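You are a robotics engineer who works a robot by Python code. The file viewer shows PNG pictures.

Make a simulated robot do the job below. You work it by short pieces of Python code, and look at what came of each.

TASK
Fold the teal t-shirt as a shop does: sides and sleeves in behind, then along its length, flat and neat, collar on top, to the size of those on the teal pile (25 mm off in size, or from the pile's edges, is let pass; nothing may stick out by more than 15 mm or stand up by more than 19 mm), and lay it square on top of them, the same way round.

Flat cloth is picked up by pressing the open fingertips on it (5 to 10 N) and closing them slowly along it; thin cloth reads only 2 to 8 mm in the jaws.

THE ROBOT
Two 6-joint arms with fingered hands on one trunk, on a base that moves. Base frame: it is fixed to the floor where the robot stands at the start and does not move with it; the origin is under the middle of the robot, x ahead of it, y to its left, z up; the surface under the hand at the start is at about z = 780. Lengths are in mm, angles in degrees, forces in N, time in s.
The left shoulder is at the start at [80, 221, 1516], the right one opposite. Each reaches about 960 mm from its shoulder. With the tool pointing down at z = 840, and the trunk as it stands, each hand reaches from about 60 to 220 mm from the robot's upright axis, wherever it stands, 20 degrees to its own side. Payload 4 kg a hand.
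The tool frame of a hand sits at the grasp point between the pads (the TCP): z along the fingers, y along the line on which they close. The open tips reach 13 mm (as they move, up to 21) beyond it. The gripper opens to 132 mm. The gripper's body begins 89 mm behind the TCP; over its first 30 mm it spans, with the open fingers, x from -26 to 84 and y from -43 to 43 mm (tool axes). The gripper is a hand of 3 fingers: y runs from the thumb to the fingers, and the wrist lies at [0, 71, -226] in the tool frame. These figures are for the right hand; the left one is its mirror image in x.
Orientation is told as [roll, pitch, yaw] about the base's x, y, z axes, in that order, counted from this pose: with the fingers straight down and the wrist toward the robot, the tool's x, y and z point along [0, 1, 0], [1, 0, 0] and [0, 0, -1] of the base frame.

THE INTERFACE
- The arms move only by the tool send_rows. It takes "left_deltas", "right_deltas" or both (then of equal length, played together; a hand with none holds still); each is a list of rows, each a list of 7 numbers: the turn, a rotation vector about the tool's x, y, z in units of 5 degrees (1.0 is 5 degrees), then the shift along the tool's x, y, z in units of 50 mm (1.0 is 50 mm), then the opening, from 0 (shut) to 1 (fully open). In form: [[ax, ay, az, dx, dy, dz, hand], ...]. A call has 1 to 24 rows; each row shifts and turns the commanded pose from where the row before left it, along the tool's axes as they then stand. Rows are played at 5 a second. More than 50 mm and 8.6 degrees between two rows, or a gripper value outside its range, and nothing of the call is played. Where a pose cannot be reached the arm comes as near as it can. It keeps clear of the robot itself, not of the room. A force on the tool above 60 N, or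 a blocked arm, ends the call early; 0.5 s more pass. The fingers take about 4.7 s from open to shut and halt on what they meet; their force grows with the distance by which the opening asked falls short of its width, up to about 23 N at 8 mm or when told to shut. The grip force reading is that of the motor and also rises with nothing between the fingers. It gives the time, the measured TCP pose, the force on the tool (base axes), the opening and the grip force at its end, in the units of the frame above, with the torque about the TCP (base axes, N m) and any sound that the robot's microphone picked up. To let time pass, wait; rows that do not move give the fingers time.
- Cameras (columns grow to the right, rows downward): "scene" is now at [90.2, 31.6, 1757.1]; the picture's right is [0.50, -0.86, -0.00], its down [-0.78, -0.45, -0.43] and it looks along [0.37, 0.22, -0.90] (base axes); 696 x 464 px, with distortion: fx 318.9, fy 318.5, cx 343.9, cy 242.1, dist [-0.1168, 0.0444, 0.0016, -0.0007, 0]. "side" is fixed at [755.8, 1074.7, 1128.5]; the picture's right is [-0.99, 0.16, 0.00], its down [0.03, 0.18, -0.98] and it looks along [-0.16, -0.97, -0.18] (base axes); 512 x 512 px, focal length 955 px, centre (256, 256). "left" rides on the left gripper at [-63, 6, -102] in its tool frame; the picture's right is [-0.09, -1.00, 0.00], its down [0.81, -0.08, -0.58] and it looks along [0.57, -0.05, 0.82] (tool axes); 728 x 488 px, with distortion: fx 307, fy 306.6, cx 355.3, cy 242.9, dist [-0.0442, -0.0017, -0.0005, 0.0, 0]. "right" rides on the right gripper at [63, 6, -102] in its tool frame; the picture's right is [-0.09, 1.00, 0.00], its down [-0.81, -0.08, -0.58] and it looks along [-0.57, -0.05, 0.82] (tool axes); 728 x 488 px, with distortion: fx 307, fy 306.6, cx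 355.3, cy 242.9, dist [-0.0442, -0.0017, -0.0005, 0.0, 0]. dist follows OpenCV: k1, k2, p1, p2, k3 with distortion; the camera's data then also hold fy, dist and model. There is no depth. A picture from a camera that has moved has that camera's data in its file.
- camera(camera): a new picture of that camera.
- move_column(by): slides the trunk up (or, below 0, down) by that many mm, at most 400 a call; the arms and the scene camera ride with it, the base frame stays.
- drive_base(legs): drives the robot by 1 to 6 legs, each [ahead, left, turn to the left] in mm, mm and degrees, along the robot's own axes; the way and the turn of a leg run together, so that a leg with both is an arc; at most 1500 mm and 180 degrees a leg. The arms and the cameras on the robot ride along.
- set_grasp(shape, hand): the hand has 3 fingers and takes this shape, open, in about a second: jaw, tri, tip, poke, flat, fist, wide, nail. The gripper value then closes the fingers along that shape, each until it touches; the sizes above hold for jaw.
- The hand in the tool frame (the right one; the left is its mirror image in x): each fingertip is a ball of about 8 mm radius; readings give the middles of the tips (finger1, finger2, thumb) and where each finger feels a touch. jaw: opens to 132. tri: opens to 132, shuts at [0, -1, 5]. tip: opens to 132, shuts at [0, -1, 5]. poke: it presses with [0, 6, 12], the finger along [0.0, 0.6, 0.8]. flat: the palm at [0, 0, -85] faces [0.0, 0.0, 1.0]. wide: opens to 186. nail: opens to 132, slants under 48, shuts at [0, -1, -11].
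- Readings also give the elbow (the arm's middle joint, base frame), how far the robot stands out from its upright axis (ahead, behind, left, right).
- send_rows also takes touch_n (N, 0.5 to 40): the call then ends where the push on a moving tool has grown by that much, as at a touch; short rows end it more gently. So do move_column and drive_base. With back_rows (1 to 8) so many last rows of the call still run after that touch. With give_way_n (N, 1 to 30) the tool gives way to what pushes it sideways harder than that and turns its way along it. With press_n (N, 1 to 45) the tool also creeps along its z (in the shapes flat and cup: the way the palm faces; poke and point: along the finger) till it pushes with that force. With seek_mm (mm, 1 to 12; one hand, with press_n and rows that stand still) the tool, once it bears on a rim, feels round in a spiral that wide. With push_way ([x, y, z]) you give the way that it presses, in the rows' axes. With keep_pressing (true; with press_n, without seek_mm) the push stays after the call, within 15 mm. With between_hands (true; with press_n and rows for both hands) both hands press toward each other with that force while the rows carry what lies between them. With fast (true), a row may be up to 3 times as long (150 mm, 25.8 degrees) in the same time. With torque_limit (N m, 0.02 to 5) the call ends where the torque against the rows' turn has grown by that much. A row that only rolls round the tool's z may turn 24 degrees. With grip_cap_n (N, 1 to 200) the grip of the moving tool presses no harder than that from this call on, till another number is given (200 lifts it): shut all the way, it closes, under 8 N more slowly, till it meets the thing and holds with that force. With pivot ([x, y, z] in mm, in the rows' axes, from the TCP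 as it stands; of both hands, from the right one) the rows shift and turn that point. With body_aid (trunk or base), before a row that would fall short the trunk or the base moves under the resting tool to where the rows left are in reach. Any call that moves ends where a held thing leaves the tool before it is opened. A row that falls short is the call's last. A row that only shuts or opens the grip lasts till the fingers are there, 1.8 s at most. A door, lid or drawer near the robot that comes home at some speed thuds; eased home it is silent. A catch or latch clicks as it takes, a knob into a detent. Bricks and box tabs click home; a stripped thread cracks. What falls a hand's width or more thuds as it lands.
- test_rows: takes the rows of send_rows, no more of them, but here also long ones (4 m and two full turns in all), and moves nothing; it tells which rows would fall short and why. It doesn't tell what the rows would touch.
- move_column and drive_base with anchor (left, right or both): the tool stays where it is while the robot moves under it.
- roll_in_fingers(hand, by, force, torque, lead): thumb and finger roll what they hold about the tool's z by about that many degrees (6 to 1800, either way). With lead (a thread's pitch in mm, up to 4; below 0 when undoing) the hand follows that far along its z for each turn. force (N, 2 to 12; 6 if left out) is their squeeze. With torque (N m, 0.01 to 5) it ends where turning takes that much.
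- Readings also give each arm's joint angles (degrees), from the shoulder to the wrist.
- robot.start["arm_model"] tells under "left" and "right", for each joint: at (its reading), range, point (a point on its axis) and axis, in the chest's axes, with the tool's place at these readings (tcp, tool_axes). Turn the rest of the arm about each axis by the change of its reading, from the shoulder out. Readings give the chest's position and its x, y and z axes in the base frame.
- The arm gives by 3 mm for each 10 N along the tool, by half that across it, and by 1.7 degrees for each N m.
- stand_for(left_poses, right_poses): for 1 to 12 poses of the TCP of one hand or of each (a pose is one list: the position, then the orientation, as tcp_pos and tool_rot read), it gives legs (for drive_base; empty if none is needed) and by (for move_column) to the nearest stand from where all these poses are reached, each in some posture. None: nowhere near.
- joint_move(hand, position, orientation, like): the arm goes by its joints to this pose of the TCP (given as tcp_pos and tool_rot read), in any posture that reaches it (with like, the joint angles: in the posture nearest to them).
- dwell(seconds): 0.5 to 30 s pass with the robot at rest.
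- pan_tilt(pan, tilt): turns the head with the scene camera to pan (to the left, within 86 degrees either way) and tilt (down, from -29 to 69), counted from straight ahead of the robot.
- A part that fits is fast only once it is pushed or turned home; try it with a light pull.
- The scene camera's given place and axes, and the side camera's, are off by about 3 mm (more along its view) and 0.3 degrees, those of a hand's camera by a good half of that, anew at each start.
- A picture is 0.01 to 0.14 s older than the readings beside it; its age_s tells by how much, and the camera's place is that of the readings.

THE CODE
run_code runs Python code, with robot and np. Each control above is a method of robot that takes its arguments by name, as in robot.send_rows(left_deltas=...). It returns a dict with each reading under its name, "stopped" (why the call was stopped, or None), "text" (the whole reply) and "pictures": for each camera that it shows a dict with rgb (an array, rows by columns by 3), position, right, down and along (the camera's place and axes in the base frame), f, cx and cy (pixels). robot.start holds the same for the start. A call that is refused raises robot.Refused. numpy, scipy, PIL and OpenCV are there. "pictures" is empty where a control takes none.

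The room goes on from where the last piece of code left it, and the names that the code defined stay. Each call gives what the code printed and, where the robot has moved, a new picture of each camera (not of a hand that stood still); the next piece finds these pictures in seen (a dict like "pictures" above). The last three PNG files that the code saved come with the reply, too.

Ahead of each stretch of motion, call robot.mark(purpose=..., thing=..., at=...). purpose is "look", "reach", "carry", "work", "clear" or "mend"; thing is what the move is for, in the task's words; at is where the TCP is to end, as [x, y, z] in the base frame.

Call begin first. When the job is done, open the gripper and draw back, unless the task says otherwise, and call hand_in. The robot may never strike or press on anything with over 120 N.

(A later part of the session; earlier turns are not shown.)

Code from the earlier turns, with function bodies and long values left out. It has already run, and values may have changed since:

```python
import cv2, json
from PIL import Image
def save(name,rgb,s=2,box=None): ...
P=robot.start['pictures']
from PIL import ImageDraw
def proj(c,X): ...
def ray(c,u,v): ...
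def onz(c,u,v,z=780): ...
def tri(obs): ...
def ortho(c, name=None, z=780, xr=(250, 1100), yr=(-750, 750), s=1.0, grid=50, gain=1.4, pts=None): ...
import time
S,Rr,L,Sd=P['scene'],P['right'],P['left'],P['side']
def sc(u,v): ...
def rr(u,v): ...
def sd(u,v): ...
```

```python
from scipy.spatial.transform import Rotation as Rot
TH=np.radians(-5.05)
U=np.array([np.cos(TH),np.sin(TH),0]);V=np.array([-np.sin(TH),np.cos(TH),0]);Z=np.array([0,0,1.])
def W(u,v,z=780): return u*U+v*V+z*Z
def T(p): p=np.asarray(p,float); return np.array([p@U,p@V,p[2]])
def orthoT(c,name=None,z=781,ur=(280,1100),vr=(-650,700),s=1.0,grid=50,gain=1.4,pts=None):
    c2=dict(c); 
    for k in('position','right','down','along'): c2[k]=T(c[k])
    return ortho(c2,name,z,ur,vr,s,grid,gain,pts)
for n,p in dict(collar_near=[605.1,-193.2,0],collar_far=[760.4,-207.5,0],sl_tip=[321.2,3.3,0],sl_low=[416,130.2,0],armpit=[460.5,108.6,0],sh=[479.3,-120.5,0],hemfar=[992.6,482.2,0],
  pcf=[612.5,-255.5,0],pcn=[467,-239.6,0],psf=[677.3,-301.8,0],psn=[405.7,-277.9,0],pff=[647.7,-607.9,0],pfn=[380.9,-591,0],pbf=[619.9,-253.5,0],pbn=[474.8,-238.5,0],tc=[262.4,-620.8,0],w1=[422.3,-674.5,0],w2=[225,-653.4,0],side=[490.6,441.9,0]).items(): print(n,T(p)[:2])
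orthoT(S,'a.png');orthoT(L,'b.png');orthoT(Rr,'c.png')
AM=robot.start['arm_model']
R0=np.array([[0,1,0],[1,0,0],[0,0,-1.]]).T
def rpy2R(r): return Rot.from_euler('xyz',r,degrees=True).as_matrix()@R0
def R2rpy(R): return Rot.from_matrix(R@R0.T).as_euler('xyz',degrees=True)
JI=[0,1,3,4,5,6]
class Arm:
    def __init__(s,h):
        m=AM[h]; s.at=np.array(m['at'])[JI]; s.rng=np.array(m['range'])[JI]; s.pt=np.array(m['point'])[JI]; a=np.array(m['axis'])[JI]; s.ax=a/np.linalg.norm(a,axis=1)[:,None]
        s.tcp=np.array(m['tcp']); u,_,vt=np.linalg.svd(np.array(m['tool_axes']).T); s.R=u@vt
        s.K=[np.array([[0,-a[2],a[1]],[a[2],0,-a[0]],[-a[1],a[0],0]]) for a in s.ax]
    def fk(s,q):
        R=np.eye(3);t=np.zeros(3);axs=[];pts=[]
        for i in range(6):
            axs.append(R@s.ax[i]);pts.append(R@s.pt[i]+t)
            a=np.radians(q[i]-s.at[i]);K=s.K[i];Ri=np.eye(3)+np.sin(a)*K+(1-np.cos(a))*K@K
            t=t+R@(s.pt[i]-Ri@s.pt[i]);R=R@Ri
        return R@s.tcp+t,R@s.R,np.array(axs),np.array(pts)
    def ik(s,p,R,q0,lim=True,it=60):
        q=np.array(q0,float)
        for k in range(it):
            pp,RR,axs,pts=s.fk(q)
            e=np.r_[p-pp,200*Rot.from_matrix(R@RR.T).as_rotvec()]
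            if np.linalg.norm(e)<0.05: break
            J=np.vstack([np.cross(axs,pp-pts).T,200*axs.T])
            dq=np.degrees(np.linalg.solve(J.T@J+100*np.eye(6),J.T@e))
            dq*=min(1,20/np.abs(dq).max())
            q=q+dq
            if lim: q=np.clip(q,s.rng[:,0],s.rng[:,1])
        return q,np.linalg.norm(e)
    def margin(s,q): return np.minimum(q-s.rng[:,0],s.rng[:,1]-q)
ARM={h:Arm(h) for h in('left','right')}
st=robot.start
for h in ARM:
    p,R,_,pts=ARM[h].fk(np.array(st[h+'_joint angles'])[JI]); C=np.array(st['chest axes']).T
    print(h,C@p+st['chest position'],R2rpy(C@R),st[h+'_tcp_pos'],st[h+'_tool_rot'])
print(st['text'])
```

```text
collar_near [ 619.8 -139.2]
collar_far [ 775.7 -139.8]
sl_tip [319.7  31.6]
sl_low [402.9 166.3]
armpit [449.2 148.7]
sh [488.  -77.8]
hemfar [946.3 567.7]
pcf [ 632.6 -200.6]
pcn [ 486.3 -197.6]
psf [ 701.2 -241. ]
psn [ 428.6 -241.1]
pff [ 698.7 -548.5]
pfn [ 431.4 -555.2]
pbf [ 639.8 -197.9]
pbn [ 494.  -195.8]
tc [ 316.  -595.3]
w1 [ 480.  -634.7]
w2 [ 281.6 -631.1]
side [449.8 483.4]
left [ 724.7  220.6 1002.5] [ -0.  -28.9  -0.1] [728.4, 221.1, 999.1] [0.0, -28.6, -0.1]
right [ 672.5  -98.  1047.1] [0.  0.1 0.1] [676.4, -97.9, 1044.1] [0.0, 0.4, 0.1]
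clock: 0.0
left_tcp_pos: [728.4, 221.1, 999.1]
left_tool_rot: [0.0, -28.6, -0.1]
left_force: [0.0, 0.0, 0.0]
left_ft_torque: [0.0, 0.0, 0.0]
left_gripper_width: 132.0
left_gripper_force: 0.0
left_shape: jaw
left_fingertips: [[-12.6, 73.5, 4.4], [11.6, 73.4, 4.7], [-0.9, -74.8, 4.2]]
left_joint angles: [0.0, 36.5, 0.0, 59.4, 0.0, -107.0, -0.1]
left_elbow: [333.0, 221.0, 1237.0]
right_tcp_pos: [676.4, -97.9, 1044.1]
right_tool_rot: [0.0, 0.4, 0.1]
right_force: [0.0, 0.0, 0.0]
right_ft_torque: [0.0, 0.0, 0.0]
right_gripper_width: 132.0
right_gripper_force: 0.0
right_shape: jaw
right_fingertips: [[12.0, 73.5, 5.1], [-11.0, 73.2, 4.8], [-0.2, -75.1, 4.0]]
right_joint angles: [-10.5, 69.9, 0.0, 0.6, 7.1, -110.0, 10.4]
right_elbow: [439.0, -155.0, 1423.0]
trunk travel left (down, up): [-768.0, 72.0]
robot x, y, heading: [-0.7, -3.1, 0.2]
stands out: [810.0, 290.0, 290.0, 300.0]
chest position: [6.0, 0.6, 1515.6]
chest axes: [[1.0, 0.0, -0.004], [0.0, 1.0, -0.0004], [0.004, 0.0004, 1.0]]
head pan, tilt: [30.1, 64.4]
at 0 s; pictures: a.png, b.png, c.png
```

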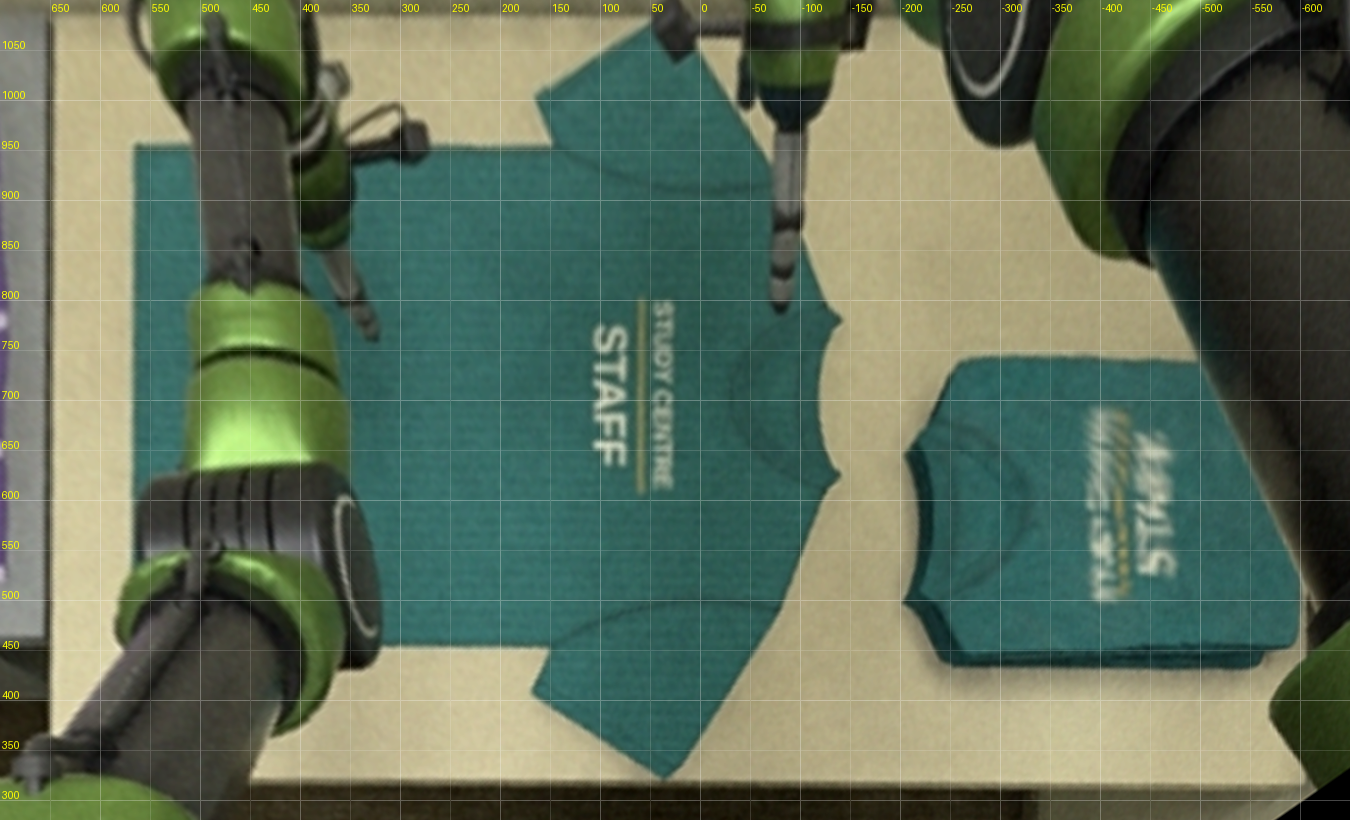

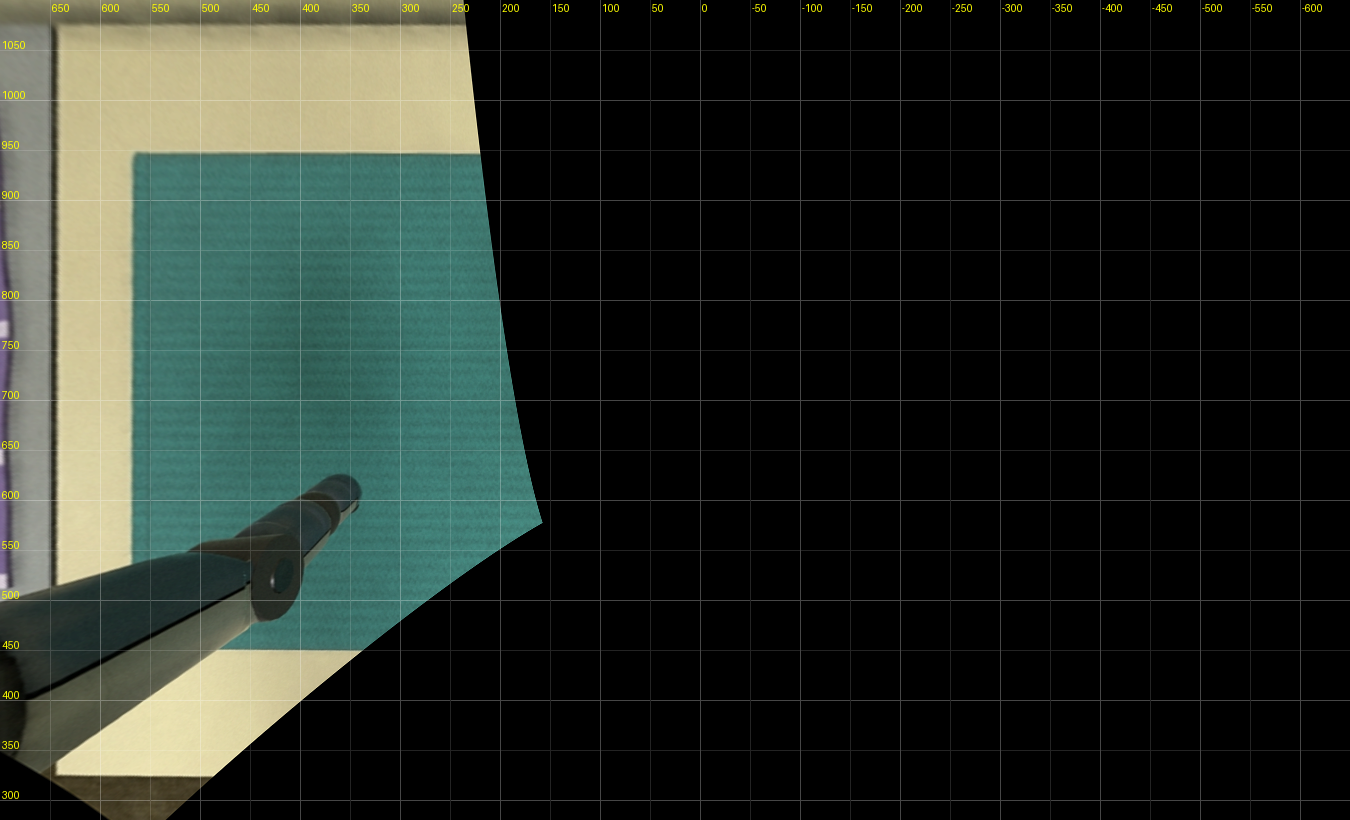

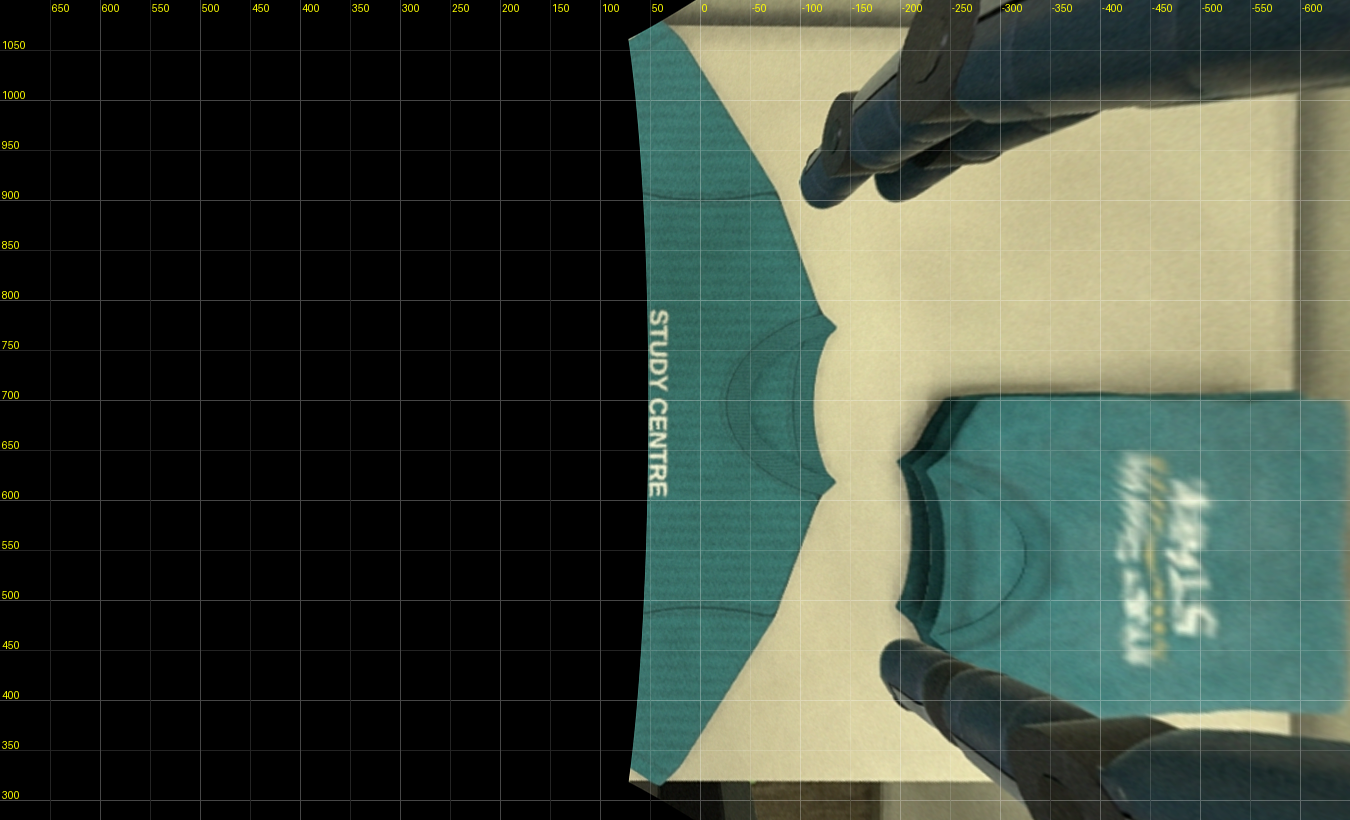

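```python
def Rz(a): return Rot.from_euler('z',a,degrees=True).as_matrix()
def Ry(a): return Rot.from_euler('y',a,degrees=True).as_matrix()
def Rx(a): return Rot.from_euler('x',a,degrees=True).as_matrix()
def RT(yaw=0,pitch=0,roll=0):  # in the table frame: yaw first, then lean about v (neg = tips away from robot) and about u (pos = tips toward +v)
    return Rx(roll)@Ry(pitch)@Rz(yaw)@R0
def seeds(h):
    out=[]
    for q5 in(0,-70,70,-140,140):
        for q6 in(-80,60):
            for q7 in(0,-120,120): out.append([0,30,60,q5,q6,q7])
    return out
def sols(h,p,R,stand):  # stand=(u,v,heading rel. table,chest z)
    C=Rz(stand[2]); pl=C.T@(np.asarray(p,float)-[stand[0],stand[1],stand[3]])-[10,0,-3]; Rl=C.T@R
    res=[]
    for s0 in seeds(h):
        q,e=ARM[h].ik(pl,Rl,s0,it=40)
        if e<1 and not any(np.abs(q-r).max()<3 for r in res): res.append(q)
    return res
import itertools
t0=time.time()
for zc in (1516,1416,1316,1216):
  for yaw in (0,90,160,-160,-90):
    row=[]
    for (u,z,pit) in [(561,795,0),(360,1320,-30),(360,1320,-60),(835,800,0),(835,800,-30)]:
        s_=sols('right',(u,-80,z),RT(yaw,pit),(50,232,0,zc))
        row.append(max([ARM['right'].margin(q).min() for q in s_],default=-1))
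    print(zc,yaw,np.round(row))
print(time.time()-t0)
```

```text
1516 0 [11. -1. -1. -1. -1.]
1516 90 [39. -1. -1. -1. -1.]
1516 160 [ 7. -1. -1. -1. -1.]
1516 -160 [46. -1. -1. -1. -1.]
1516 -90 [27. -1. -1. -1. -1.]
1416 0 [-1 -1 -1 -1 -1]
1416 90 [25. -1. -1. -1. 10.]
1416 160 [ 4. -1. -1. -1. 38.]
1416 -160 [36. -1. -1. -1. 34.]
1416 -90 [11. -1. -1. -1. -1.]
1316 0 [-1. -1. -1. -1. 24.]
1316 90 [13. -1. -1. -1. 48.]
1316 160 [ 1. -1. -1. 11. 19.]
1316 -160 [28. -1. -1. 32. 55.]
1316 -90 [-1.  1. -1. -1. 38.]
1216 0 [-1. -1. -1. -1.  4.]
1216 90 [ 1. -1. -1. -1. 36.]
1216 160 [-1. -1. -1.  7. 12.]
1216 -160 [21.  2. -1. 24. 38.]
1216 -90 [-1.  5. -1. -1. 27.]
35.09631872177124
at 0 s; pictures: none, as the robot has not moved
```

```python
def loc(p,R,stand):
    C=Rz(stand[2]); return C.T@(np.asarray(p,float)-[stand[0],stand[1],stand[3]])-[10,0,-3], C.T@R
def one(h,p,R,stand,q0):
    pl,Rl=loc(p,R,stand); q,e=ARM[h].ik(pl,Rl,q0,it=80); return q,e
q0=sols('right',(835,-80,793),RT(-165),(60,232,0,1300)); print(q0)
q0=q0[0]
for u0 in (60,100):
 for zc in (1200,1260,1320,1380):
    print('stand',u0,zc)
    q=q0
    for (u,v,z,pit) in [(835,-80,793,0),(870,-80,1050,-20),(930,-80,1320,-40),(680,-80,1000,-40),(430,-80,805,-40),(915,45,793,0)]:
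        q,e=one('right',(u,v,z),RT(-165 if v<0 else -155,pit),(u0,232,0,zc),q)
        print('   ',u,z,pit,np.round(q),round(e,1),round(ARM['right'].margin(q).min()))
```

```text
[array([  9.9,  44.3,  45.4,  19.4, -54.3, 148.7]), array([   9.9,   44.4,   45.4, -160.6,   54.3,  -31.3])]
stand 60 1200
    835 793 0 [ 10.  45.  61.  17. -70. 154.] 0.0 18
    870 1050 -20 [ 11.  55.  81.  19. -79. 159.] 0.0 13
    930 1320 -40 [ 10.  82.  64.  21. -69. 158.] 0.0 14
    680 1000 -40 [ 18.  18. 132.  28. -74. 156.] 0.0 15
    430 805 -40 [ 51. -38. 143.  70. -66. 103.] 0.0 4
    915 793 0 [ -0.  74.   3.  23. -42. 143.] 8.0 1
stand 60 1260
    835 793 0 [ 10.  44.  53.  18. -61. 151.] 0.0 21
    870 1050 -20 [ 11.  50.  81.  19. -74. 157.] 0.0 15
    930 1320 -40 [ 10.  74.  71.  21. -68. 158.] 0.0 14
    680 1000 -40 [ 18.  10. 129.  30. -65. 151.] 0.0 18
    430 805 -40 [ 51. -39. 134.  75. -63.  92.] 0.0 13
    915 793 0 [ -0.  60.  22.  20. -46. 147.] 26.3 20
stand 60 1320
    835 793 0 [ 10.  45.  40.  21. -50. 147.] 0.0 25
    870 1050 -20 [ 11.  44.  80.  20. -68. 155.] 0.0 17
    930 1320 -40 [ 10.  66.  76.  22. -65. 157.] 0.0 15
    680 1000 -40 [ 18.   4. 124.  33. -56. 144.] 0.0 23
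    430 805 -40 [ 51. -38. 123.  80. -61.  82.] 0.0 24
    915 793 0 [ -0.  53.  27.  19. -43. 148.] 43.7 24
stand 60 1380
    835 793 0 [ 10.  52.  17.  28. -35. 137.] 6.1 15
    870 1050 -20 [ 11.  40.  76.  21. -61. 152.] 0.0 20
    930 1320 -40 [ 10.  59.  79.  23. -62. 155.] 0.0 17
    680 1000 -40 [ 18.  -1. 118.  38. -47. 136.] 0.0 29
    430 805 -40 [ 51. -35. 112.  85. -60.  71.] 0.0 31
    915 793 0 [ -0.  51.  23.  17. -37. 148.] 73.0 21
stand 100 1200
    835 793 0 [ 11.  38.  74.  17. -75. 156.] 0.0 16
    870 1050 -20 [ 11.  51.  91.  19. -85. 160.] 0.0 12
    930 1320 -40 [ 11.  78.  76.  21. -76. 161.] 0.0 11
    680 1000 -40 [ 20.  14. 139.  30. -77. 157.] 0.0 8
    430 805 -40 [ 66. -42. 145.  76. -79.  96.] 0.0 2
    915 793 0 [ -0.  53.  46.  18. -63. 152.] 0.0 20
stand 100 1260
    835 793 0 [ 11.  36.  67.  17. -67. 153.] 0.0 19
    870 1050 -20 [ 11.  45.  91.  20. -79. 158.] 0.0 14
    930 1320 -40 [ 11.  70.  82.  21. -75. 160.] 0.0 12
    680 1000 -40 [ 20.   5. 136.  32. -67. 150.] 0.0 11
    430 805 -40 [ 66. -42. 135.  78. -77.  86.] 0.0 12
    915 793 0 [ -0.  54.  34.  20. -52. 148.] 0.0 24
stand 100 1320
    835 793 0 [ 11.  35.  58.  19. -58. 149.] 0.0 23
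    870 1050 -20 [ 11.  39.  90.  20. -73. 156.] 0.0 16
    930 1320 -40 [ 11.  62.  87.  22. -72. 159.] 0.0 13
    680 1000 -40 [ 20.  -2. 131.  35. -57. 143.] 0.0 16
    430 805 -40 [ 67. -41. 125.  80. -75.  77.] 0.0 22
    915 793 0 [ -0.  65.   2.  29. -32. 136.] 10.9 0
stand 100 1380
    835 793 0 [ 11.  38.  44.  22. -47. 144.] 0.0 28
    870 1050 -20 [ 11.  34.  87.  21. -66. 153.] 0.0 19
    930 1320 -40 [ 11.  55.  89.  22. -68. 157.] 0.0 15
    680 1000 -40 [ 20.  -6. 124.  41. -49. 134.] 0.0 23
    430 805 -40 [ 67. -38. 113.  83. -74.  68.] 0.0 28
    915 793 0 [ -0.  59.   5.  27. -29. 137.] 39.9 3
at 0 s; pictures: none, as the robot has not moved
```

```python
from scipy.spatial.transform import Slerp
from scipy.interpolate import CubicSpline, PchipInterpolator
RTW=np.array([U,V,Z])   # world -> table
last=dict(robot.start)
def upd(r):
    global last
    for k,v in r.items():
        if k!='pictures': last[k]=v
    return r
def pose(h): return RTW@np.array(last[h+'_tcp_pos'],float), RTW@rpy2R(last[h+'_tool_rot'])
def chest(): return RTW@np.array(last['chest position'],float), RTW@np.array(last['chest axes']).T
def qnow(h): return np.array(last[h+'_joint angles'],float)[JI]
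def ease(n,a=0.25):
    t=np.linspace(0,1,2001); w=np.minimum(1,np.minimum(t,1-t)/a+0.15) if a>0 else np.ones_like(t)
    s=np.cumsum(w);s=(s-s[0])/(s[-1]-s[0]); return np.interp(np.arange(1,n+1)/n,t,s)
def path(keys,n,a=0.25,ts=None,smooth=True):
    # keys: [(p,R),...]; n poses after the first key
    Pp=np.array([k[0] for k in keys],float); Rs=Rot.from_matrix([k[1] for k in keys])
    if ts is None:
        d=np.maximum(np.linalg.norm(np.diff(Pp,axis=0),axis=1)/50,np.degrees((Rs[:-1].inv()*Rs[1:]).magnitude())/8.6)+1e-6
        ts=np.r_[0,np.cumsum(d)]/d.sum()
    s=ease(n,a); s=np.clip(s,0,ts[-1])
    pp=PchipInterpolator(ts,Pp)(s) if smooth and len(keys)>2 else np.array([np.interp(s,ts,Pp[:,i]) for i in range(3)]).T
    return list(zip(pp,Slerp(ts,Rs)(s).as_matrix()))
def rows(start,poses,g):
    p,R=start; out=[]; g=np.broadcast_to(g,len(poses))
    for (p2,R2),gg in zip(poses,g):
        a=np.degrees(Rot.from_matrix(R.T@R2).as_rotvec())/5; d=R.T@(np.asarray(p2)-p)/50
        out.append([*map(float,a),*map(float,d),float(gg)]); p,R=np.asarray(p2,float),R2
    return out
def lims(rw): rw=np.array(rw); return round(np.linalg.norm(rw[:,:3],axis=1).max()*5,1),round(np.linalg.norm(rw[:,3:6],axis=1).max()*50,1)
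def check(h,poses,q=None,ch=None,show=False):
    c,C=ch or chest(); q=qnow(h) if q is None else q; worst=0;mm=999;dq=0
    for p,R in poses:
        q2,e=ARM[h].ik(C.T@(np.asarray(p)-c)-[4,0,-3],C.T@R,q); dq=max(dq,np.abs(q2-q).max()); q=q2; worst=max(worst,e); mm=min(mm,ARM[h].margin(q).min())
        if show:
            pts=ARM[h].fk(q)[3]; print('  ',np.round(p),np.round(q),round(e,1),'elbow',np.round(C@pts[2]+c),'wrist',np.round(C@pts[4]+c))
    print(h,'err',round(worst,1),'margin',round(mm,1),'max dq',round(dq,1),'end q',np.round(q)); return q
def rep(r,hs=('left','right')):
    upd(r); print('t',r.get('clock'),'stopped:',r['stopped'])
    for h in hs:
        p,R=pose(h); print(' ',h,'uvz',p,'toolz',np.round(R[:,2]*100),'tooly',np.round(R[:,1]*100),'F',RTW@np.array(last[h+'_force']),'w',last[h+'_gripper_width'],'gf',last[h+'_gripper_force'],'q',np.round(qnow(h)))
    return r
# model check of the hand turn, as if already at the new stand
ch=(np.array([71,232,1515.6]),np.array(st['chest axes']).T)
for h,sg,v in(('right',-1,-80),('left',1,545)):
    p0=np.array(st[h+'_tcp_pos'])+[65,232,0]; Rs=rpy2R(st[h+'_tool_rot'])
    p1=np.array([835.5,v,1100]); 
    ps=path([(p0,Rs),((p0+p1)/2+[-30,0,-15],RT(sg*86,-6)),(p1,RT(sg*172))],24,a=0.12)
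    print(lims(rows((p0,Rs),ps,1))); check(h,ps,ch=ch,show=True)
```

```text
(np.float64(7.9), np.float64(14.2))
   [ 741.  131. 1044.] [ -10.   70.    2.    9. -109.   12.] 19.1 elbow [ 505.   74. 1425.] wrist [ 815.  128. 1285.]
   [ 742.  124. 1044.] [  -9.   70.   22.  161. -109. -169.] 686.4 elbow [ 506.   66. 1421.] wrist [ 845.  117. 1393.]
   [ 742.  115. 1045.] [  -7.   61.   22.  154. -109. -168.] 639.0 elbow [ 489.   53. 1367.] wrist [ 821.   94. 1287.]
   [ 743.  105. 1045.] [  -5.   61.   22.  142. -110. -167.] 627.8 elbow [ 489.   41. 1365.] wrist [ 822.   70. 1283.]
   [ 744.   95. 1046.] [  -5.   62.   22.  112. -114. -165.] 604.4 elbow [ 493.   40. 1375.] wrist [ 829.   68. 1303.]
   [ 746.   86. 1047.] [ -13.   70.   11.   30. -104. -172.] 515.5 elbow [ 501.   94. 1423.] wrist [ 823.  170. 1331.]
   [ 747.   76. 1049.] [  -8.   71.   10.   40.  -96. -172.] 496.9 elbow [ 509.   59. 1431.] wrist [ 837.  103. 1338.]
   [ 749.   66. 1050.] [  -6.   69.   12.   40.  -94. -172.] 477.6 elbow [ 507.   48. 1418.] wrist [ 838.   82. 1330.]
   [ 751.   56. 1052.] [  -4.   63.   24.   40.  -94. -172.] 487.6 elbow [ 497.   33. 1382.] wrist [ 836.   55. 1331.]
   [ 754.   47. 1053.] [  -2.   64.   25.   41.  -93. -172.] 471.8 elbow [ 497.   21. 1382.] wrist [ 838.   31. 1333.]
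   [ 756.   37. 1055.] [   0.   62.   27.   42.  -89. -172.] 452.3 elbow [ 495.    9. 1375.] wrist [ 837.    7. 1335.]
   [ 758.   27. 1057.] [   2.   70.   11.   43.  -79. -172.] 421.9 elbow [ 510.   -4. 1424.] wrist [ 842.  -17. 1334.]
   [ 762.   17. 1059.] [   4.   68.   16.   43.  -79. -172.] 411.6 elbow [ 505.  -14. 1408.] wrist [ 840.  -38. 1334.]
   [ 766.    8. 1062.] [   5.   64.   24.   40.  -79. -172.] 373.2 elbow [ 497.  -17. 1384.] wrist [ 836.  -44. 1332.]
   [ 771.   -2. 1065.] [   6.   53.   45.   38.  -84. -172.] 326.2 elbow [ 467.  -21. 1322.] wrist [ 809.  -54. 1331.]
   [ 777.  -12. 1068.] [   7.   50.   52.   37.  -82. -172.] 296.7 elbow [ 453.  -25. 1302.] wrist [ 794.  -65. 1331.]
   [ 784.  -22. 1072.] [   8.   47.   56.   34.  -81. -172.] 269.2 elbow [ 444.  -29. 1289.] wrist [ 782.  -74. 1331.]
   [ 791.  -32. 1076.] [   8.   46.   59.   32.  -78. -172.] 242.1 elbow [ 436.  -31. 1280.] wrist [ 773.  -80. 1331.]
   [ 799.  -41. 1080.] [   9.   44.   61.   29.  -76. -172.] 214.8 elbow [ 431.  -33. 1275.] wrist [ 767.  -85. 1331.]
   [ 808.  -51. 1085.] [   9.   44.   62.   25.  -74. -172.] 187.0 elbow [ 429.  -34. 1272.] wrist [ 763.  -88. 1331.]
   [ 817.  -61. 1090.] [   9.   44.   63.   21.  -71. -172.] 158.3 elbow [ 428.  -35. 1271.] wrist [ 762.  -89. 1331.]
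   [ 826.  -70. 1095.] [   9.   44.   62.   17.  -69. -172.] 129.9 elbow [ 430.  -36. 1273.] wrist [ 764.  -91. 1332.]
   [ 832.  -77. 1098.] [   9.   45.   61.   13.  -68. -172.] 109.6 elbow [ 432.  -36. 1276.] wrist [ 767.  -91. 1334.]
   [ 835.  -80. 1100.] [   9.   45.   61.   12.  -67. -172.] 99.7 elbow [ 434.  -37. 1278.] wrist [ 769.  -91. 1334.]
right err 686.4 margin 0.0 max dq 181.7 end q [   9.   45.   61.   12.  -67. -172.]
(np.float64(8.0), np.float64(10.6))
   [ 793.  454. 1000.] [   0.   37.   59.    1. -108.    2.] 0.0 elbow [ 401.  454. 1239.] wrist [ 745.  456. 1235.]
   [ 791.  457. 1001.] [   1.   38.   58.    4. -108.    7.] 0.0 elbow [ 404.  456. 1242.] wrist [ 748.  461. 1237.]
   [ 789.  461. 1003.] [   2.   38.   57.    8. -109.   14.] 0.0 elbow [ 408.  460. 1246.] wrist [ 752.  470. 1240.]
   [ 788.  465. 1006.] [   3.   39.   56.   12. -110.   21.] 0.0 elbow [ 412.  464. 1250.] wrist [ 755.  479. 1243.]
   [ 787.  469. 1008.] [   3.   40.   55.   16. -110.   29.] 0.0 elbow [ 415.  469. 1254.] wrist [ 759.  489. 1246.]
   [ 786.  473. 1012.] [   4.   41.   54.   20. -109.   36.] 0.0 elbow [ 419.  473. 1257.] wrist [ 762.  500. 1249.]
   [ 785.  478. 1015.] [   5.   42.   53.   24. -108.   43.] 0.0 elbow [ 421.  479. 1261.] wrist [ 764.  511. 1251.]
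   [ 785.  482. 1018.] [   6.   42.   52.   27. -107.   50.] 0.0 elbow [ 423.  484. 1264.] wrist [ 765.  522. 1254.]
   [ 785.  486. 1022.] [   8.   43.   52.   31. -105.   57.] 0.0 elbow [ 425.  489. 1266.] wrist [ 766.  534. 1256.]
   [ 785.  490. 1026.] [   9.   43.   52.   34. -104.   64.] 0.0 elbow [ 425.  494. 1267.] wrist [ 765.  546. 1258.]
   [ 784.  494. 1030.] [  10.   43.   52.   37. -102.   71.] 0.0 elbow [ 425.  500. 1268.] wrist [ 764.  557. 1260.]
   [ 784.  498. 1034.] [ 11.  43.  52.  40. -99.  77.] 0.0 elbow [ 424.  505. 1268.] wrist [ 762.  568. 1262.]
   [ 785.  503. 1038.] [ 11.  42.  55.  41. -96.  85.] 0.0 elbow [ 418.  506. 1261.] wrist [ 755.  572. 1266.]
   [ 786.  507. 1043.] [ 11.  41.  58.  40. -93.  92.] 0.0 elbow [ 412.  506. 1256.] wrist [ 749.  574. 1271.]
   [ 789.  511. 1048.] [ 12.  40.  61.  40. -90.  99.] 0.0 elbow [ 408.  506. 1252.] wrist [ 745.  574. 1275.]
   [ 793.  515. 1054.] [ 12.  39.  62.  38. -86. 106.] 0.0 elbow [ 406.  506. 1249.] wrist [ 742.  574. 1281.]
   [ 797.  520. 1060.] [ 11.  39.  64.  36. -83. 114.] 0.0 elbow [ 405.  505. 1248.] wrist [ 740.  573. 1287.]
   [ 802.  524. 1066.] [ 11.  39.  65.  33. -80. 121.] 0.0 elbow [ 405.  504. 1248.] wrist [ 740.  571. 1293.]
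   [ 808.  528. 1072.] [ 11.  39.  65.  30. -76. 129.] 0.0 elbow [ 407.  503. 1250.] wrist [ 741.  569. 1299.]
   [ 815.  532. 1079.] [ 11.  40.  65.  26. -74. 137.] 0.0 elbow [ 410.  502. 1253.] wrist [ 744.  566. 1306.]
   [ 821.  537. 1086.] [ 10.  41.  65.  22. -71. 145.] 0.0 elbow [ 415.  501. 1257.] wrist [ 749.  562. 1314.]
   [ 828.  541. 1093.] [ 10.  42.  64.  17. -69. 153.] 0.0 elbow [ 420.  500. 1263.] wrist [ 754.  559. 1321.]
   [ 833.  544. 1098.] [ 10.  43.  63.  14. -68. 159.] 0.0 elbow [ 425.  500. 1268.] wrist [ 759.  556. 1326.]
   [ 836.  545. 1100.] [  9.  44.  63.  12. -68. 162.] 0.0 elbow [ 427.  499. 1270.] wrist [ 762.  555. 1329.]
left err 0.0 margin 5.4 max dq 8.2 end q [  9.  44.  63.  12. -68. 162.]
at 0 s; pictures: none, as the robot has not moved
```

```python
def ik2(s,p,R,q0,lim=True,it=80):
    q=np.clip(np.array(q0,float),s.rng[:,0],s.rng[:,1])
    for k in range(it):
        pp,RR,axs,pts=s.fk(q)
        e=np.r_[p-pp,200*Rot.from_matrix(R@RR.T).as_rotvec()]
        if np.linalg.norm(e)<0.05: break
        J=np.vstack([np.cross(axs,pp-pts).T,200*axs.T])
        for _ in range(3):
            dq=np.degrees(np.linalg.solve(J.T@J+400*np.eye(6),J.T@e))
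            blk=((q<=s.rng[:,0]+1e-6)&(dq<0))|((q>=s.rng[:,1]-1e-6)&(dq>0))
            if not blk.any(): break
            J=J*(~blk)
        dq*=min(1,10/max(np.abs(dq).max(),1e-9))
        q=np.clip(q+dq,s.rng[:,0],s.rng[:,1])
    return q,np.linalg.norm(e)
Arm.ik=ik2
def approach(h,p0,Rs,p1):
    sg=-1 if h=='right' else 1
    if h=='right':
        keys=[(p0,Rs),(p0+(p1-p0)*0.25+[-30,0,-25],RT(sg*40,-14)),(p0+(p1-p0)*0.6+[-20,0,-15],RT(sg*100,-8)),(p1,RT(sg*172))]
    else:
        keys=[(p0,Rs),((p0+p1)/2+[-5,0,-5],RT(sg*86,-12)),(p1,RT(sg*172))]
    return path(keys,24,a=0.1)
h='right'; p0=np.array(st[h+'_tcp_pos'])+[65,232,0]; Rs=rpy2R(st[h+'_tool_rot'])
ps=approach(h,p0,Rs,np.array([835.5,-80,1100])); print(lims(rows((p0,Rs),ps,1))); check(h,ps,ch=ch,show=True)
```

```text
(np.float64(7.9), np.float64(13.3))
   [ 740.  131. 1043.] [ -10.   69.    2.    9. -110.   12.] 3.5 elbow [ 503.   73. 1417.] wrist [ 810.  127. 1270.]
   [ 738.  123. 1040.] [  -9.   69.    2.   12. -109.   16.] 11.5 elbow [ 504.   65. 1415.] wrist [ 811.  112. 1266.]
   [ 736.  113. 1037.] [  -7.   68.    2.   15. -107.   21.] 21.7 elbow [ 505.   55. 1412.] wrist [ 811.   92. 1261.]
   [ 735.  103. 1035.] [  -5.   68.    2.   19. -105.   26.] 31.9 elbow [ 505.   45. 1410.] wrist [ 812.   74. 1257.]
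   [ 735.   93. 1034.] [  -4.   68.    2.   22. -102.   31.] 42.2 elbow [ 505.   35. 1408.] wrist [ 812.   56. 1253.]
   [ 735.   83. 1033.] [  -2.   67.    2.   25. -100.   35.] 52.5 elbow [ 505.   26. 1406.] wrist [ 812.   40. 1250.]
   [ 736.   73. 1034.] [ -1.  67.   2.  28. -98.  40.] 56.6 elbow [ 505.   17. 1406.] wrist [ 812.   22. 1249.]
   [ 739.   63. 1036.] [  1.  67.   2.  31. -96.  46.] 57.7 elbow [ 506.    7. 1406.] wrist [ 812.    4. 1250.]
   [ 744.   54. 1039.] [  2.  68.   2.  34. -94.  51.] 58.1 elbow [ 506.   -2. 1408.] wrist [ 813.  -13. 1252.]
   [ 750.   44. 1044.] [  3.  68.   2.  36. -92.  57.] 58.0 elbow [ 506.  -11. 1410.] wrist [ 813.  -29. 1256.]
   [ 757.   34. 1049.] [  5.  68.   2.  39. -89.  62.] 57.7 elbow [ 506.  -19. 1412.] wrist [ 814.  -44. 1261.]
   [ 765.   24. 1054.] [  6.  69.   2.  41. -86.  68.] 57.4 elbow [ 506.  -26. 1415.] wrist [ 815.  -58. 1266.]
   [ 772.   15. 1059.] [  7.  69.   2.  42. -83.  73.] 57.3 elbow [ 506.  -33. 1417.] wrist [ 815.  -71. 1270.]
   [ 778.    5. 1063.] [  8.  69.   2.  43. -80.  79.] 57.6 elbow [ 506.  -40. 1420.] wrist [ 815.  -83. 1275.]
   [ 784.   -5. 1067.] [  8.  70.   2.  43. -76.  85.] 58.6 elbow [ 506.  -43. 1422.] wrist [ 816.  -89. 1280.]
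   [ 790.  -14. 1071.] [  9.  70.   2.  42. -72.  92.] 59.2 elbow [ 507.  -46. 1426.] wrist [ 817.  -94. 1286.]
   [ 796.  -23. 1075.] [  9.  71.   2.  41. -68.  99.] 59.3 elbow [ 507.  -48. 1429.] wrist [ 819.  -98. 1292.]
   [ 803.  -33. 1079.] [  9.  71.   2.  39. -65. 107.] 58.9 elbow [ 508.  -49. 1432.] wrist [ 820. -101. 1298.]
   [ 809.  -42. 1083.] [  9.  72.   2.  36. -61. 115.] 57.9 elbow [ 508.  -50. 1435.] wrist [ 822. -103. 1304.]
   [ 815.  -51. 1087.] [ 10.  72.   2.  32. -57. 124.] 56.1 elbow [ 509.  -51. 1439.] wrist [ 824. -103. 1310.]
   [ 822.  -61. 1091.] [ 10.  73.   2.  28. -54. 133.] 53.7 elbow [ 510.  -51. 1442.] wrist [ 825. -104. 1316.]
   [ 828.  -70. 1095.] [  9.  73.   2.  23. -51. 143.] 50.4 elbow [ 510.  -50. 1445.] wrist [ 827. -103. 1322.]
   [ 833.  -77. 1099.] [  9.  74.   2.  18. -49. 151.] 47.3 elbow [ 511.  -50. 1447.] wrist [ 828. -103. 1327.]
   [ 835.  -80. 1100.] [  9.  74.   2.  16. -48. 155.] 45.7 elbow [ 511.  -50. 1448.] wrist [ 829. -103. 1329.]
right err 59.3 margin 0.0 max dq 9.9 end q [  9.  74.   2.  16. -48. 155.]
at 0 s; pictures: none, as the robot has not moved
```

```python
rw={}
for h,v in(('right',-80),('left',545)):
    p0=np.array(st[h+'_tcp_pos'])+[65,232,0]; Rs=rpy2R(st[h+'_tool_rot'])
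    ps=approach(h,p0,Rs,np.array([835.5,v,1100])); rw[h]=rows((p0,Rs),ps,0.5); print(lims(rw[h]))
r=robot.test_rows(left_deltas=rw['left'],right_deltas=rw['right']); print(r['text']); print(r.keys())
```

```text
(np.float64(7.9), np.float64(13.3))
(np.float64(7.8), np.float64(7.3))
right hand would fall short: row 1, 2, 3, 4, 5, 6, 9, 10, 11, 12, 13, 14, 15, 16, 18, 21 (row 1: joint 3 at its end (1 is at the shoulder); short by 3.0 mm and 2.0 degrees; another posture of the arm reaches the last pose; with body_aid the robot looks for a place from which the rows are in reach)
left fingertips at the last pose, as now bent (base frame): [[697.0, 334.0, 1096.0], [694.0, 311.0, 1096.0], [843.0, 302.0, 1097.0]]
right fingertips at the last pose, as now bent (base frame): [[695.0, -335.0, 1097.0], [692.0, -311.0, 1097.0], [841.0, -303.0, 1098.0]]
dict_keys(['stopped', 'text', 'right hand would fall short', 'left fingertips at the last pose, as now bent (base frame)', 'right fingertips at the last pose, as now bent (base frame)', 'pictures'])
at 0 s; pictures: scene, side
```

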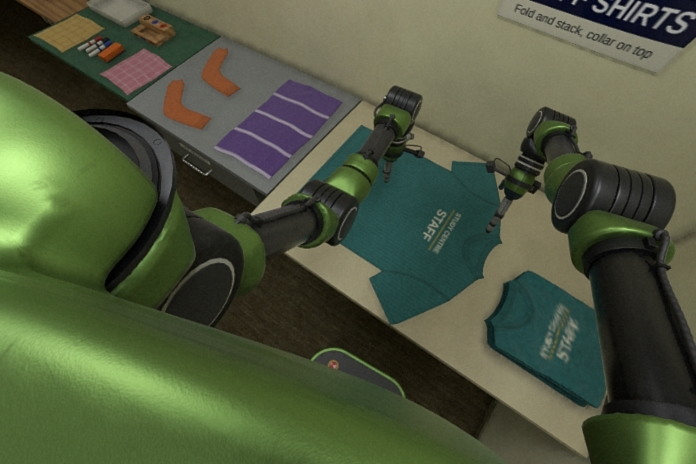

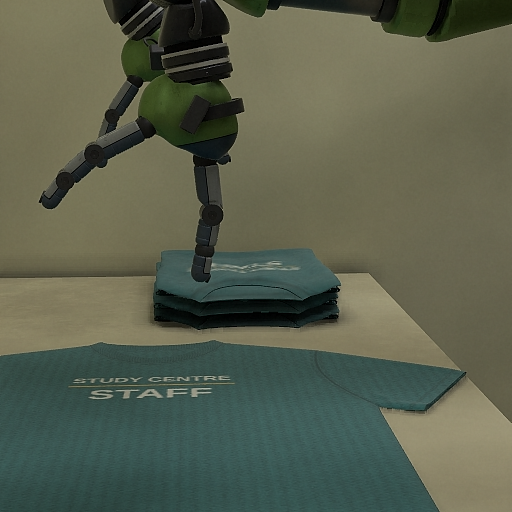

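```python
robot.mark(purpose="reach",thing="teal t-shirt",at=[float(x) for x in W(835.5,-80,793)])
r=rep(robot.drive_base(legs=[[77,229,-5.05]])); print(r['text'])
r=rep(robot.pan_tilt(pan=0,tilt=56)); print(chest())
```

```text
t 2.4 stopped: None
  left uvz [795.2 456.  998.5] toolz [ 48.  -0. -88.] tooly [88. -0. 48.] F [ 0.  -0.2 -0.6] w 132.0 gf 0.0 q [   0.   36.   59.    0. -107.   -0.]
  right uvz [ 742.8  136.8 1044. ] toolz [  -1.   -0. -100.] tooly [100.  -0.  -1.] F [ 0.  -0.4 -0.3] w 132.0 gf 0.1 q [ -10.   70.    1.    7. -110.   10.]
clock: 2.4
left_tcp_pos: [832.2, 384.2, 998.5]
left_tool_rot: [-0.1, -28.5, -5.1]
left_force: [0.0, -0.2, -0.6]
left_ft_torque: [0.03, -0.06, 0.0]
left_gripper_width: 132.0
left_gripper_force: 0.0
left_shape: jaw
left_fingertips: [[-12.6, 73.5, 4.4], [11.6, 73.4, 4.7], [-0.9, -74.8, 4.2]]
left_joint angles: [0.0, 36.5, 0.0, 59.4, 0.0, -107.1, -0.1]
left_elbow: [438.0, 418.0, 1237.0]
right_tcp_pos: [752.0, 70.9, 1044.0]
right_tool_rot: [-0.1, 0.5, -5.1]
right_force: [0.0, -0.4, -0.3]
right_ft_torque: [0.07, -0.02, -0.03]
right_gripper_width: 132.0
right_gripper_force: 0.1
right_shape: jaw
right_fingertips: [[12.0, 73.5, 5.1], [-11.0, 73.2, 4.8], [-0.2, -75.1, 4.0]]
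right_joint angles: [-10.5, 69.7, 0.0, 1.1, 7.1, -110.4, 10.5]
right_elbow: [510.0, 34.0, 1421.0]
trunk travel left (down, up): [-768.0, 72.0]
robot x, y, heading: [87.4, 225.2, -5.3]
stands out: [810.0, 290.0, 300.0, 300.0]
chest position: [93.5, 229.6, 1515.6]
chest axes: [[0.996, -0.0894, -0.0045], [0.0894, 0.996, -0.0018], [0.0047, 0.0014, 1.0]]
head pan, tilt: [30.1, 64.3]
t 3.8 stopped: None
  left uvz [794.5 454.  999. ] toolz [ 48.  -0. -88.] tooly [88. -0. 48.] F [ 0.2  0.  -0.3] w 132.0 gf 0.0 q [   0.   36.   59.    0. -107.   -0.]
  right uvz [ 742.3  135.  1044.3] toolz [  -1.    0. -100.] tooly [100.  -0.  -1.] F [-0.1 -0.1  0.1] w 132.0 gf 0.1 q [ -10.   70.    1.    7. -110.   10.]
(array([  72.1,  234.9, 1515.6]), array([[ 1.,  0.,  0.],
       [-0.,  1.,  0.],
       [-0., -0.,  1.]]))
at 4 s; pictures: scene, right, left, side
```

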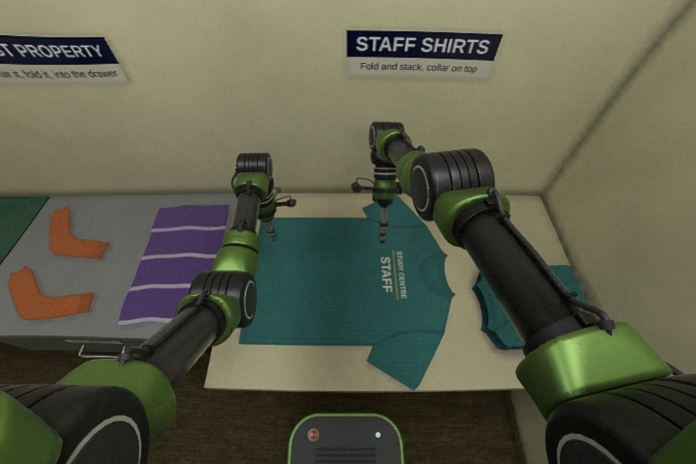

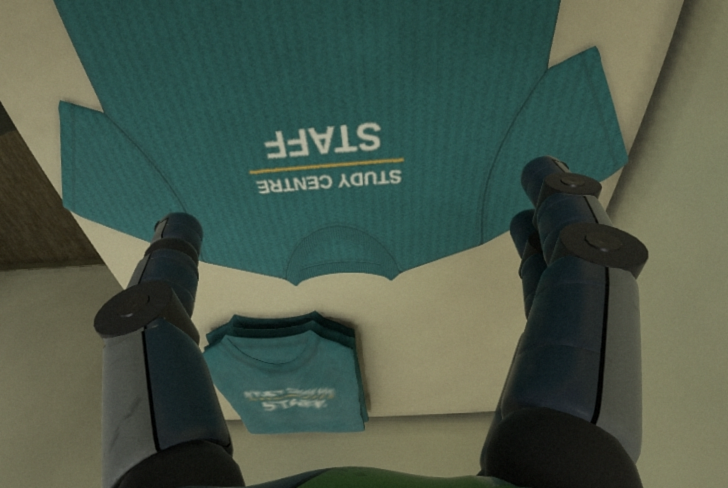

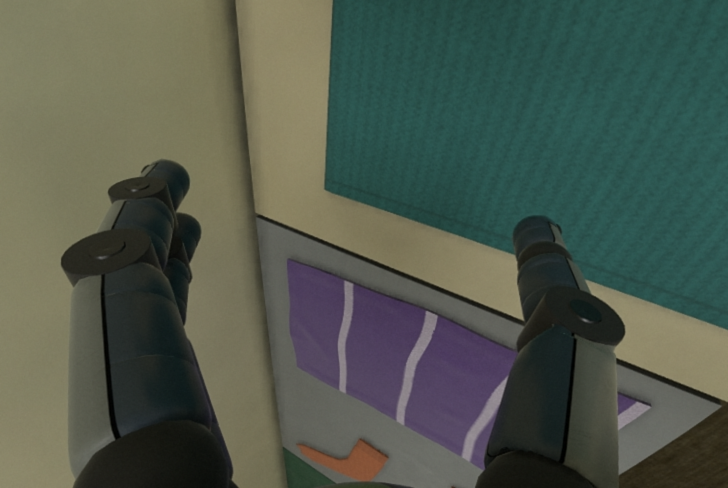

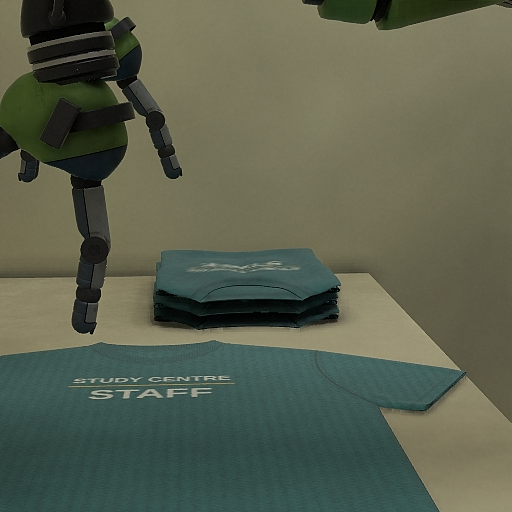

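```python
S1=dict(seen)
orthoT(seen['scene'],'a.png');orthoT(seen['right'],'b.png')
robot.mark(purpose="reach",thing="teal t-shirt",at=[float(x) for x in W(835.5,-80,793)])
r=rep(robot.joint_move(hand='right',position=[float(x) for x in W(835.5,-80,1100)],orientation=[float(x) for x in R2rpy(RTW.T@RT(-172))],like=[9,45,0,61,12,-67,162]))
robot.mark(purpose="reach",thing="teal t-shirt",at=[float(x) for x in W(835.5,545,793)])
p0,Rs=pose('left'); ps=approach('left',p0,Rs,np.array([835.5,545,1100])); check('left',ps)
pr=pose('right')
g=np.linspace(0.97,0.45,24)
r=rep(robot.send_rows(left_deltas=rows((p0,Rs),ps,g),right_deltas=rows(pr,[pr]*24,g)))
print(last['left_fingertips'],last['right_fingertips'])
```

```text
t 7.9 stopped: None
  left uvz [794.5 453.2 999.3] toolz [ 48.  -0. -88.] tooly [88. -0. 48.] F [ 0.3  0.  -0.2] w 132.0 gf 0.1 q [   0.   36.   59.    0. -107.   -0.]
  right uvz [ 835.6  -79.7 1100. ] toolz [   0.    0. -100.] tooly [-99. -14.  -0.] F [ 0.2 -0.1  0.1] w 132.0 gf 0.1 q [  9.  43.  63.  12. -68. 162.]
left err 0.0 margin 6.4 max dq 8.4 end q [  9.  43.  63.  12. -68. 162.]
t 14.0 stopped: None
  left uvz [ 834.1  546.7 1100.8] toolz [   0.   -0. -100.] tooly [-99.  14.  -0.] F [ 0.4  0.2 -1.4] w 59.8 gf 0.0 q [ 10.  43.  64.  12. -68. 162.]
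  right uvz [ 835.1  -79.5 1100. ] toolz [   0.    0. -100.] tooly [-99. -14.   0.] F [ 0.4 -0.2  0.4] w 60.0 gf 0.1 q [  9.  43.  63.  12. -68. 162.]
[[-13.5, 37.7, 4.0], [11.7, 38.0, 4.8], [0.1, -38.6, 4.5]] [[12.0, 37.7, 4.8], [-12.7, 37.7, 5.1], [0.9, -38.5, 4.3]]
at 14 s; pictures: scene, right, left, side, a.png, b.png
```

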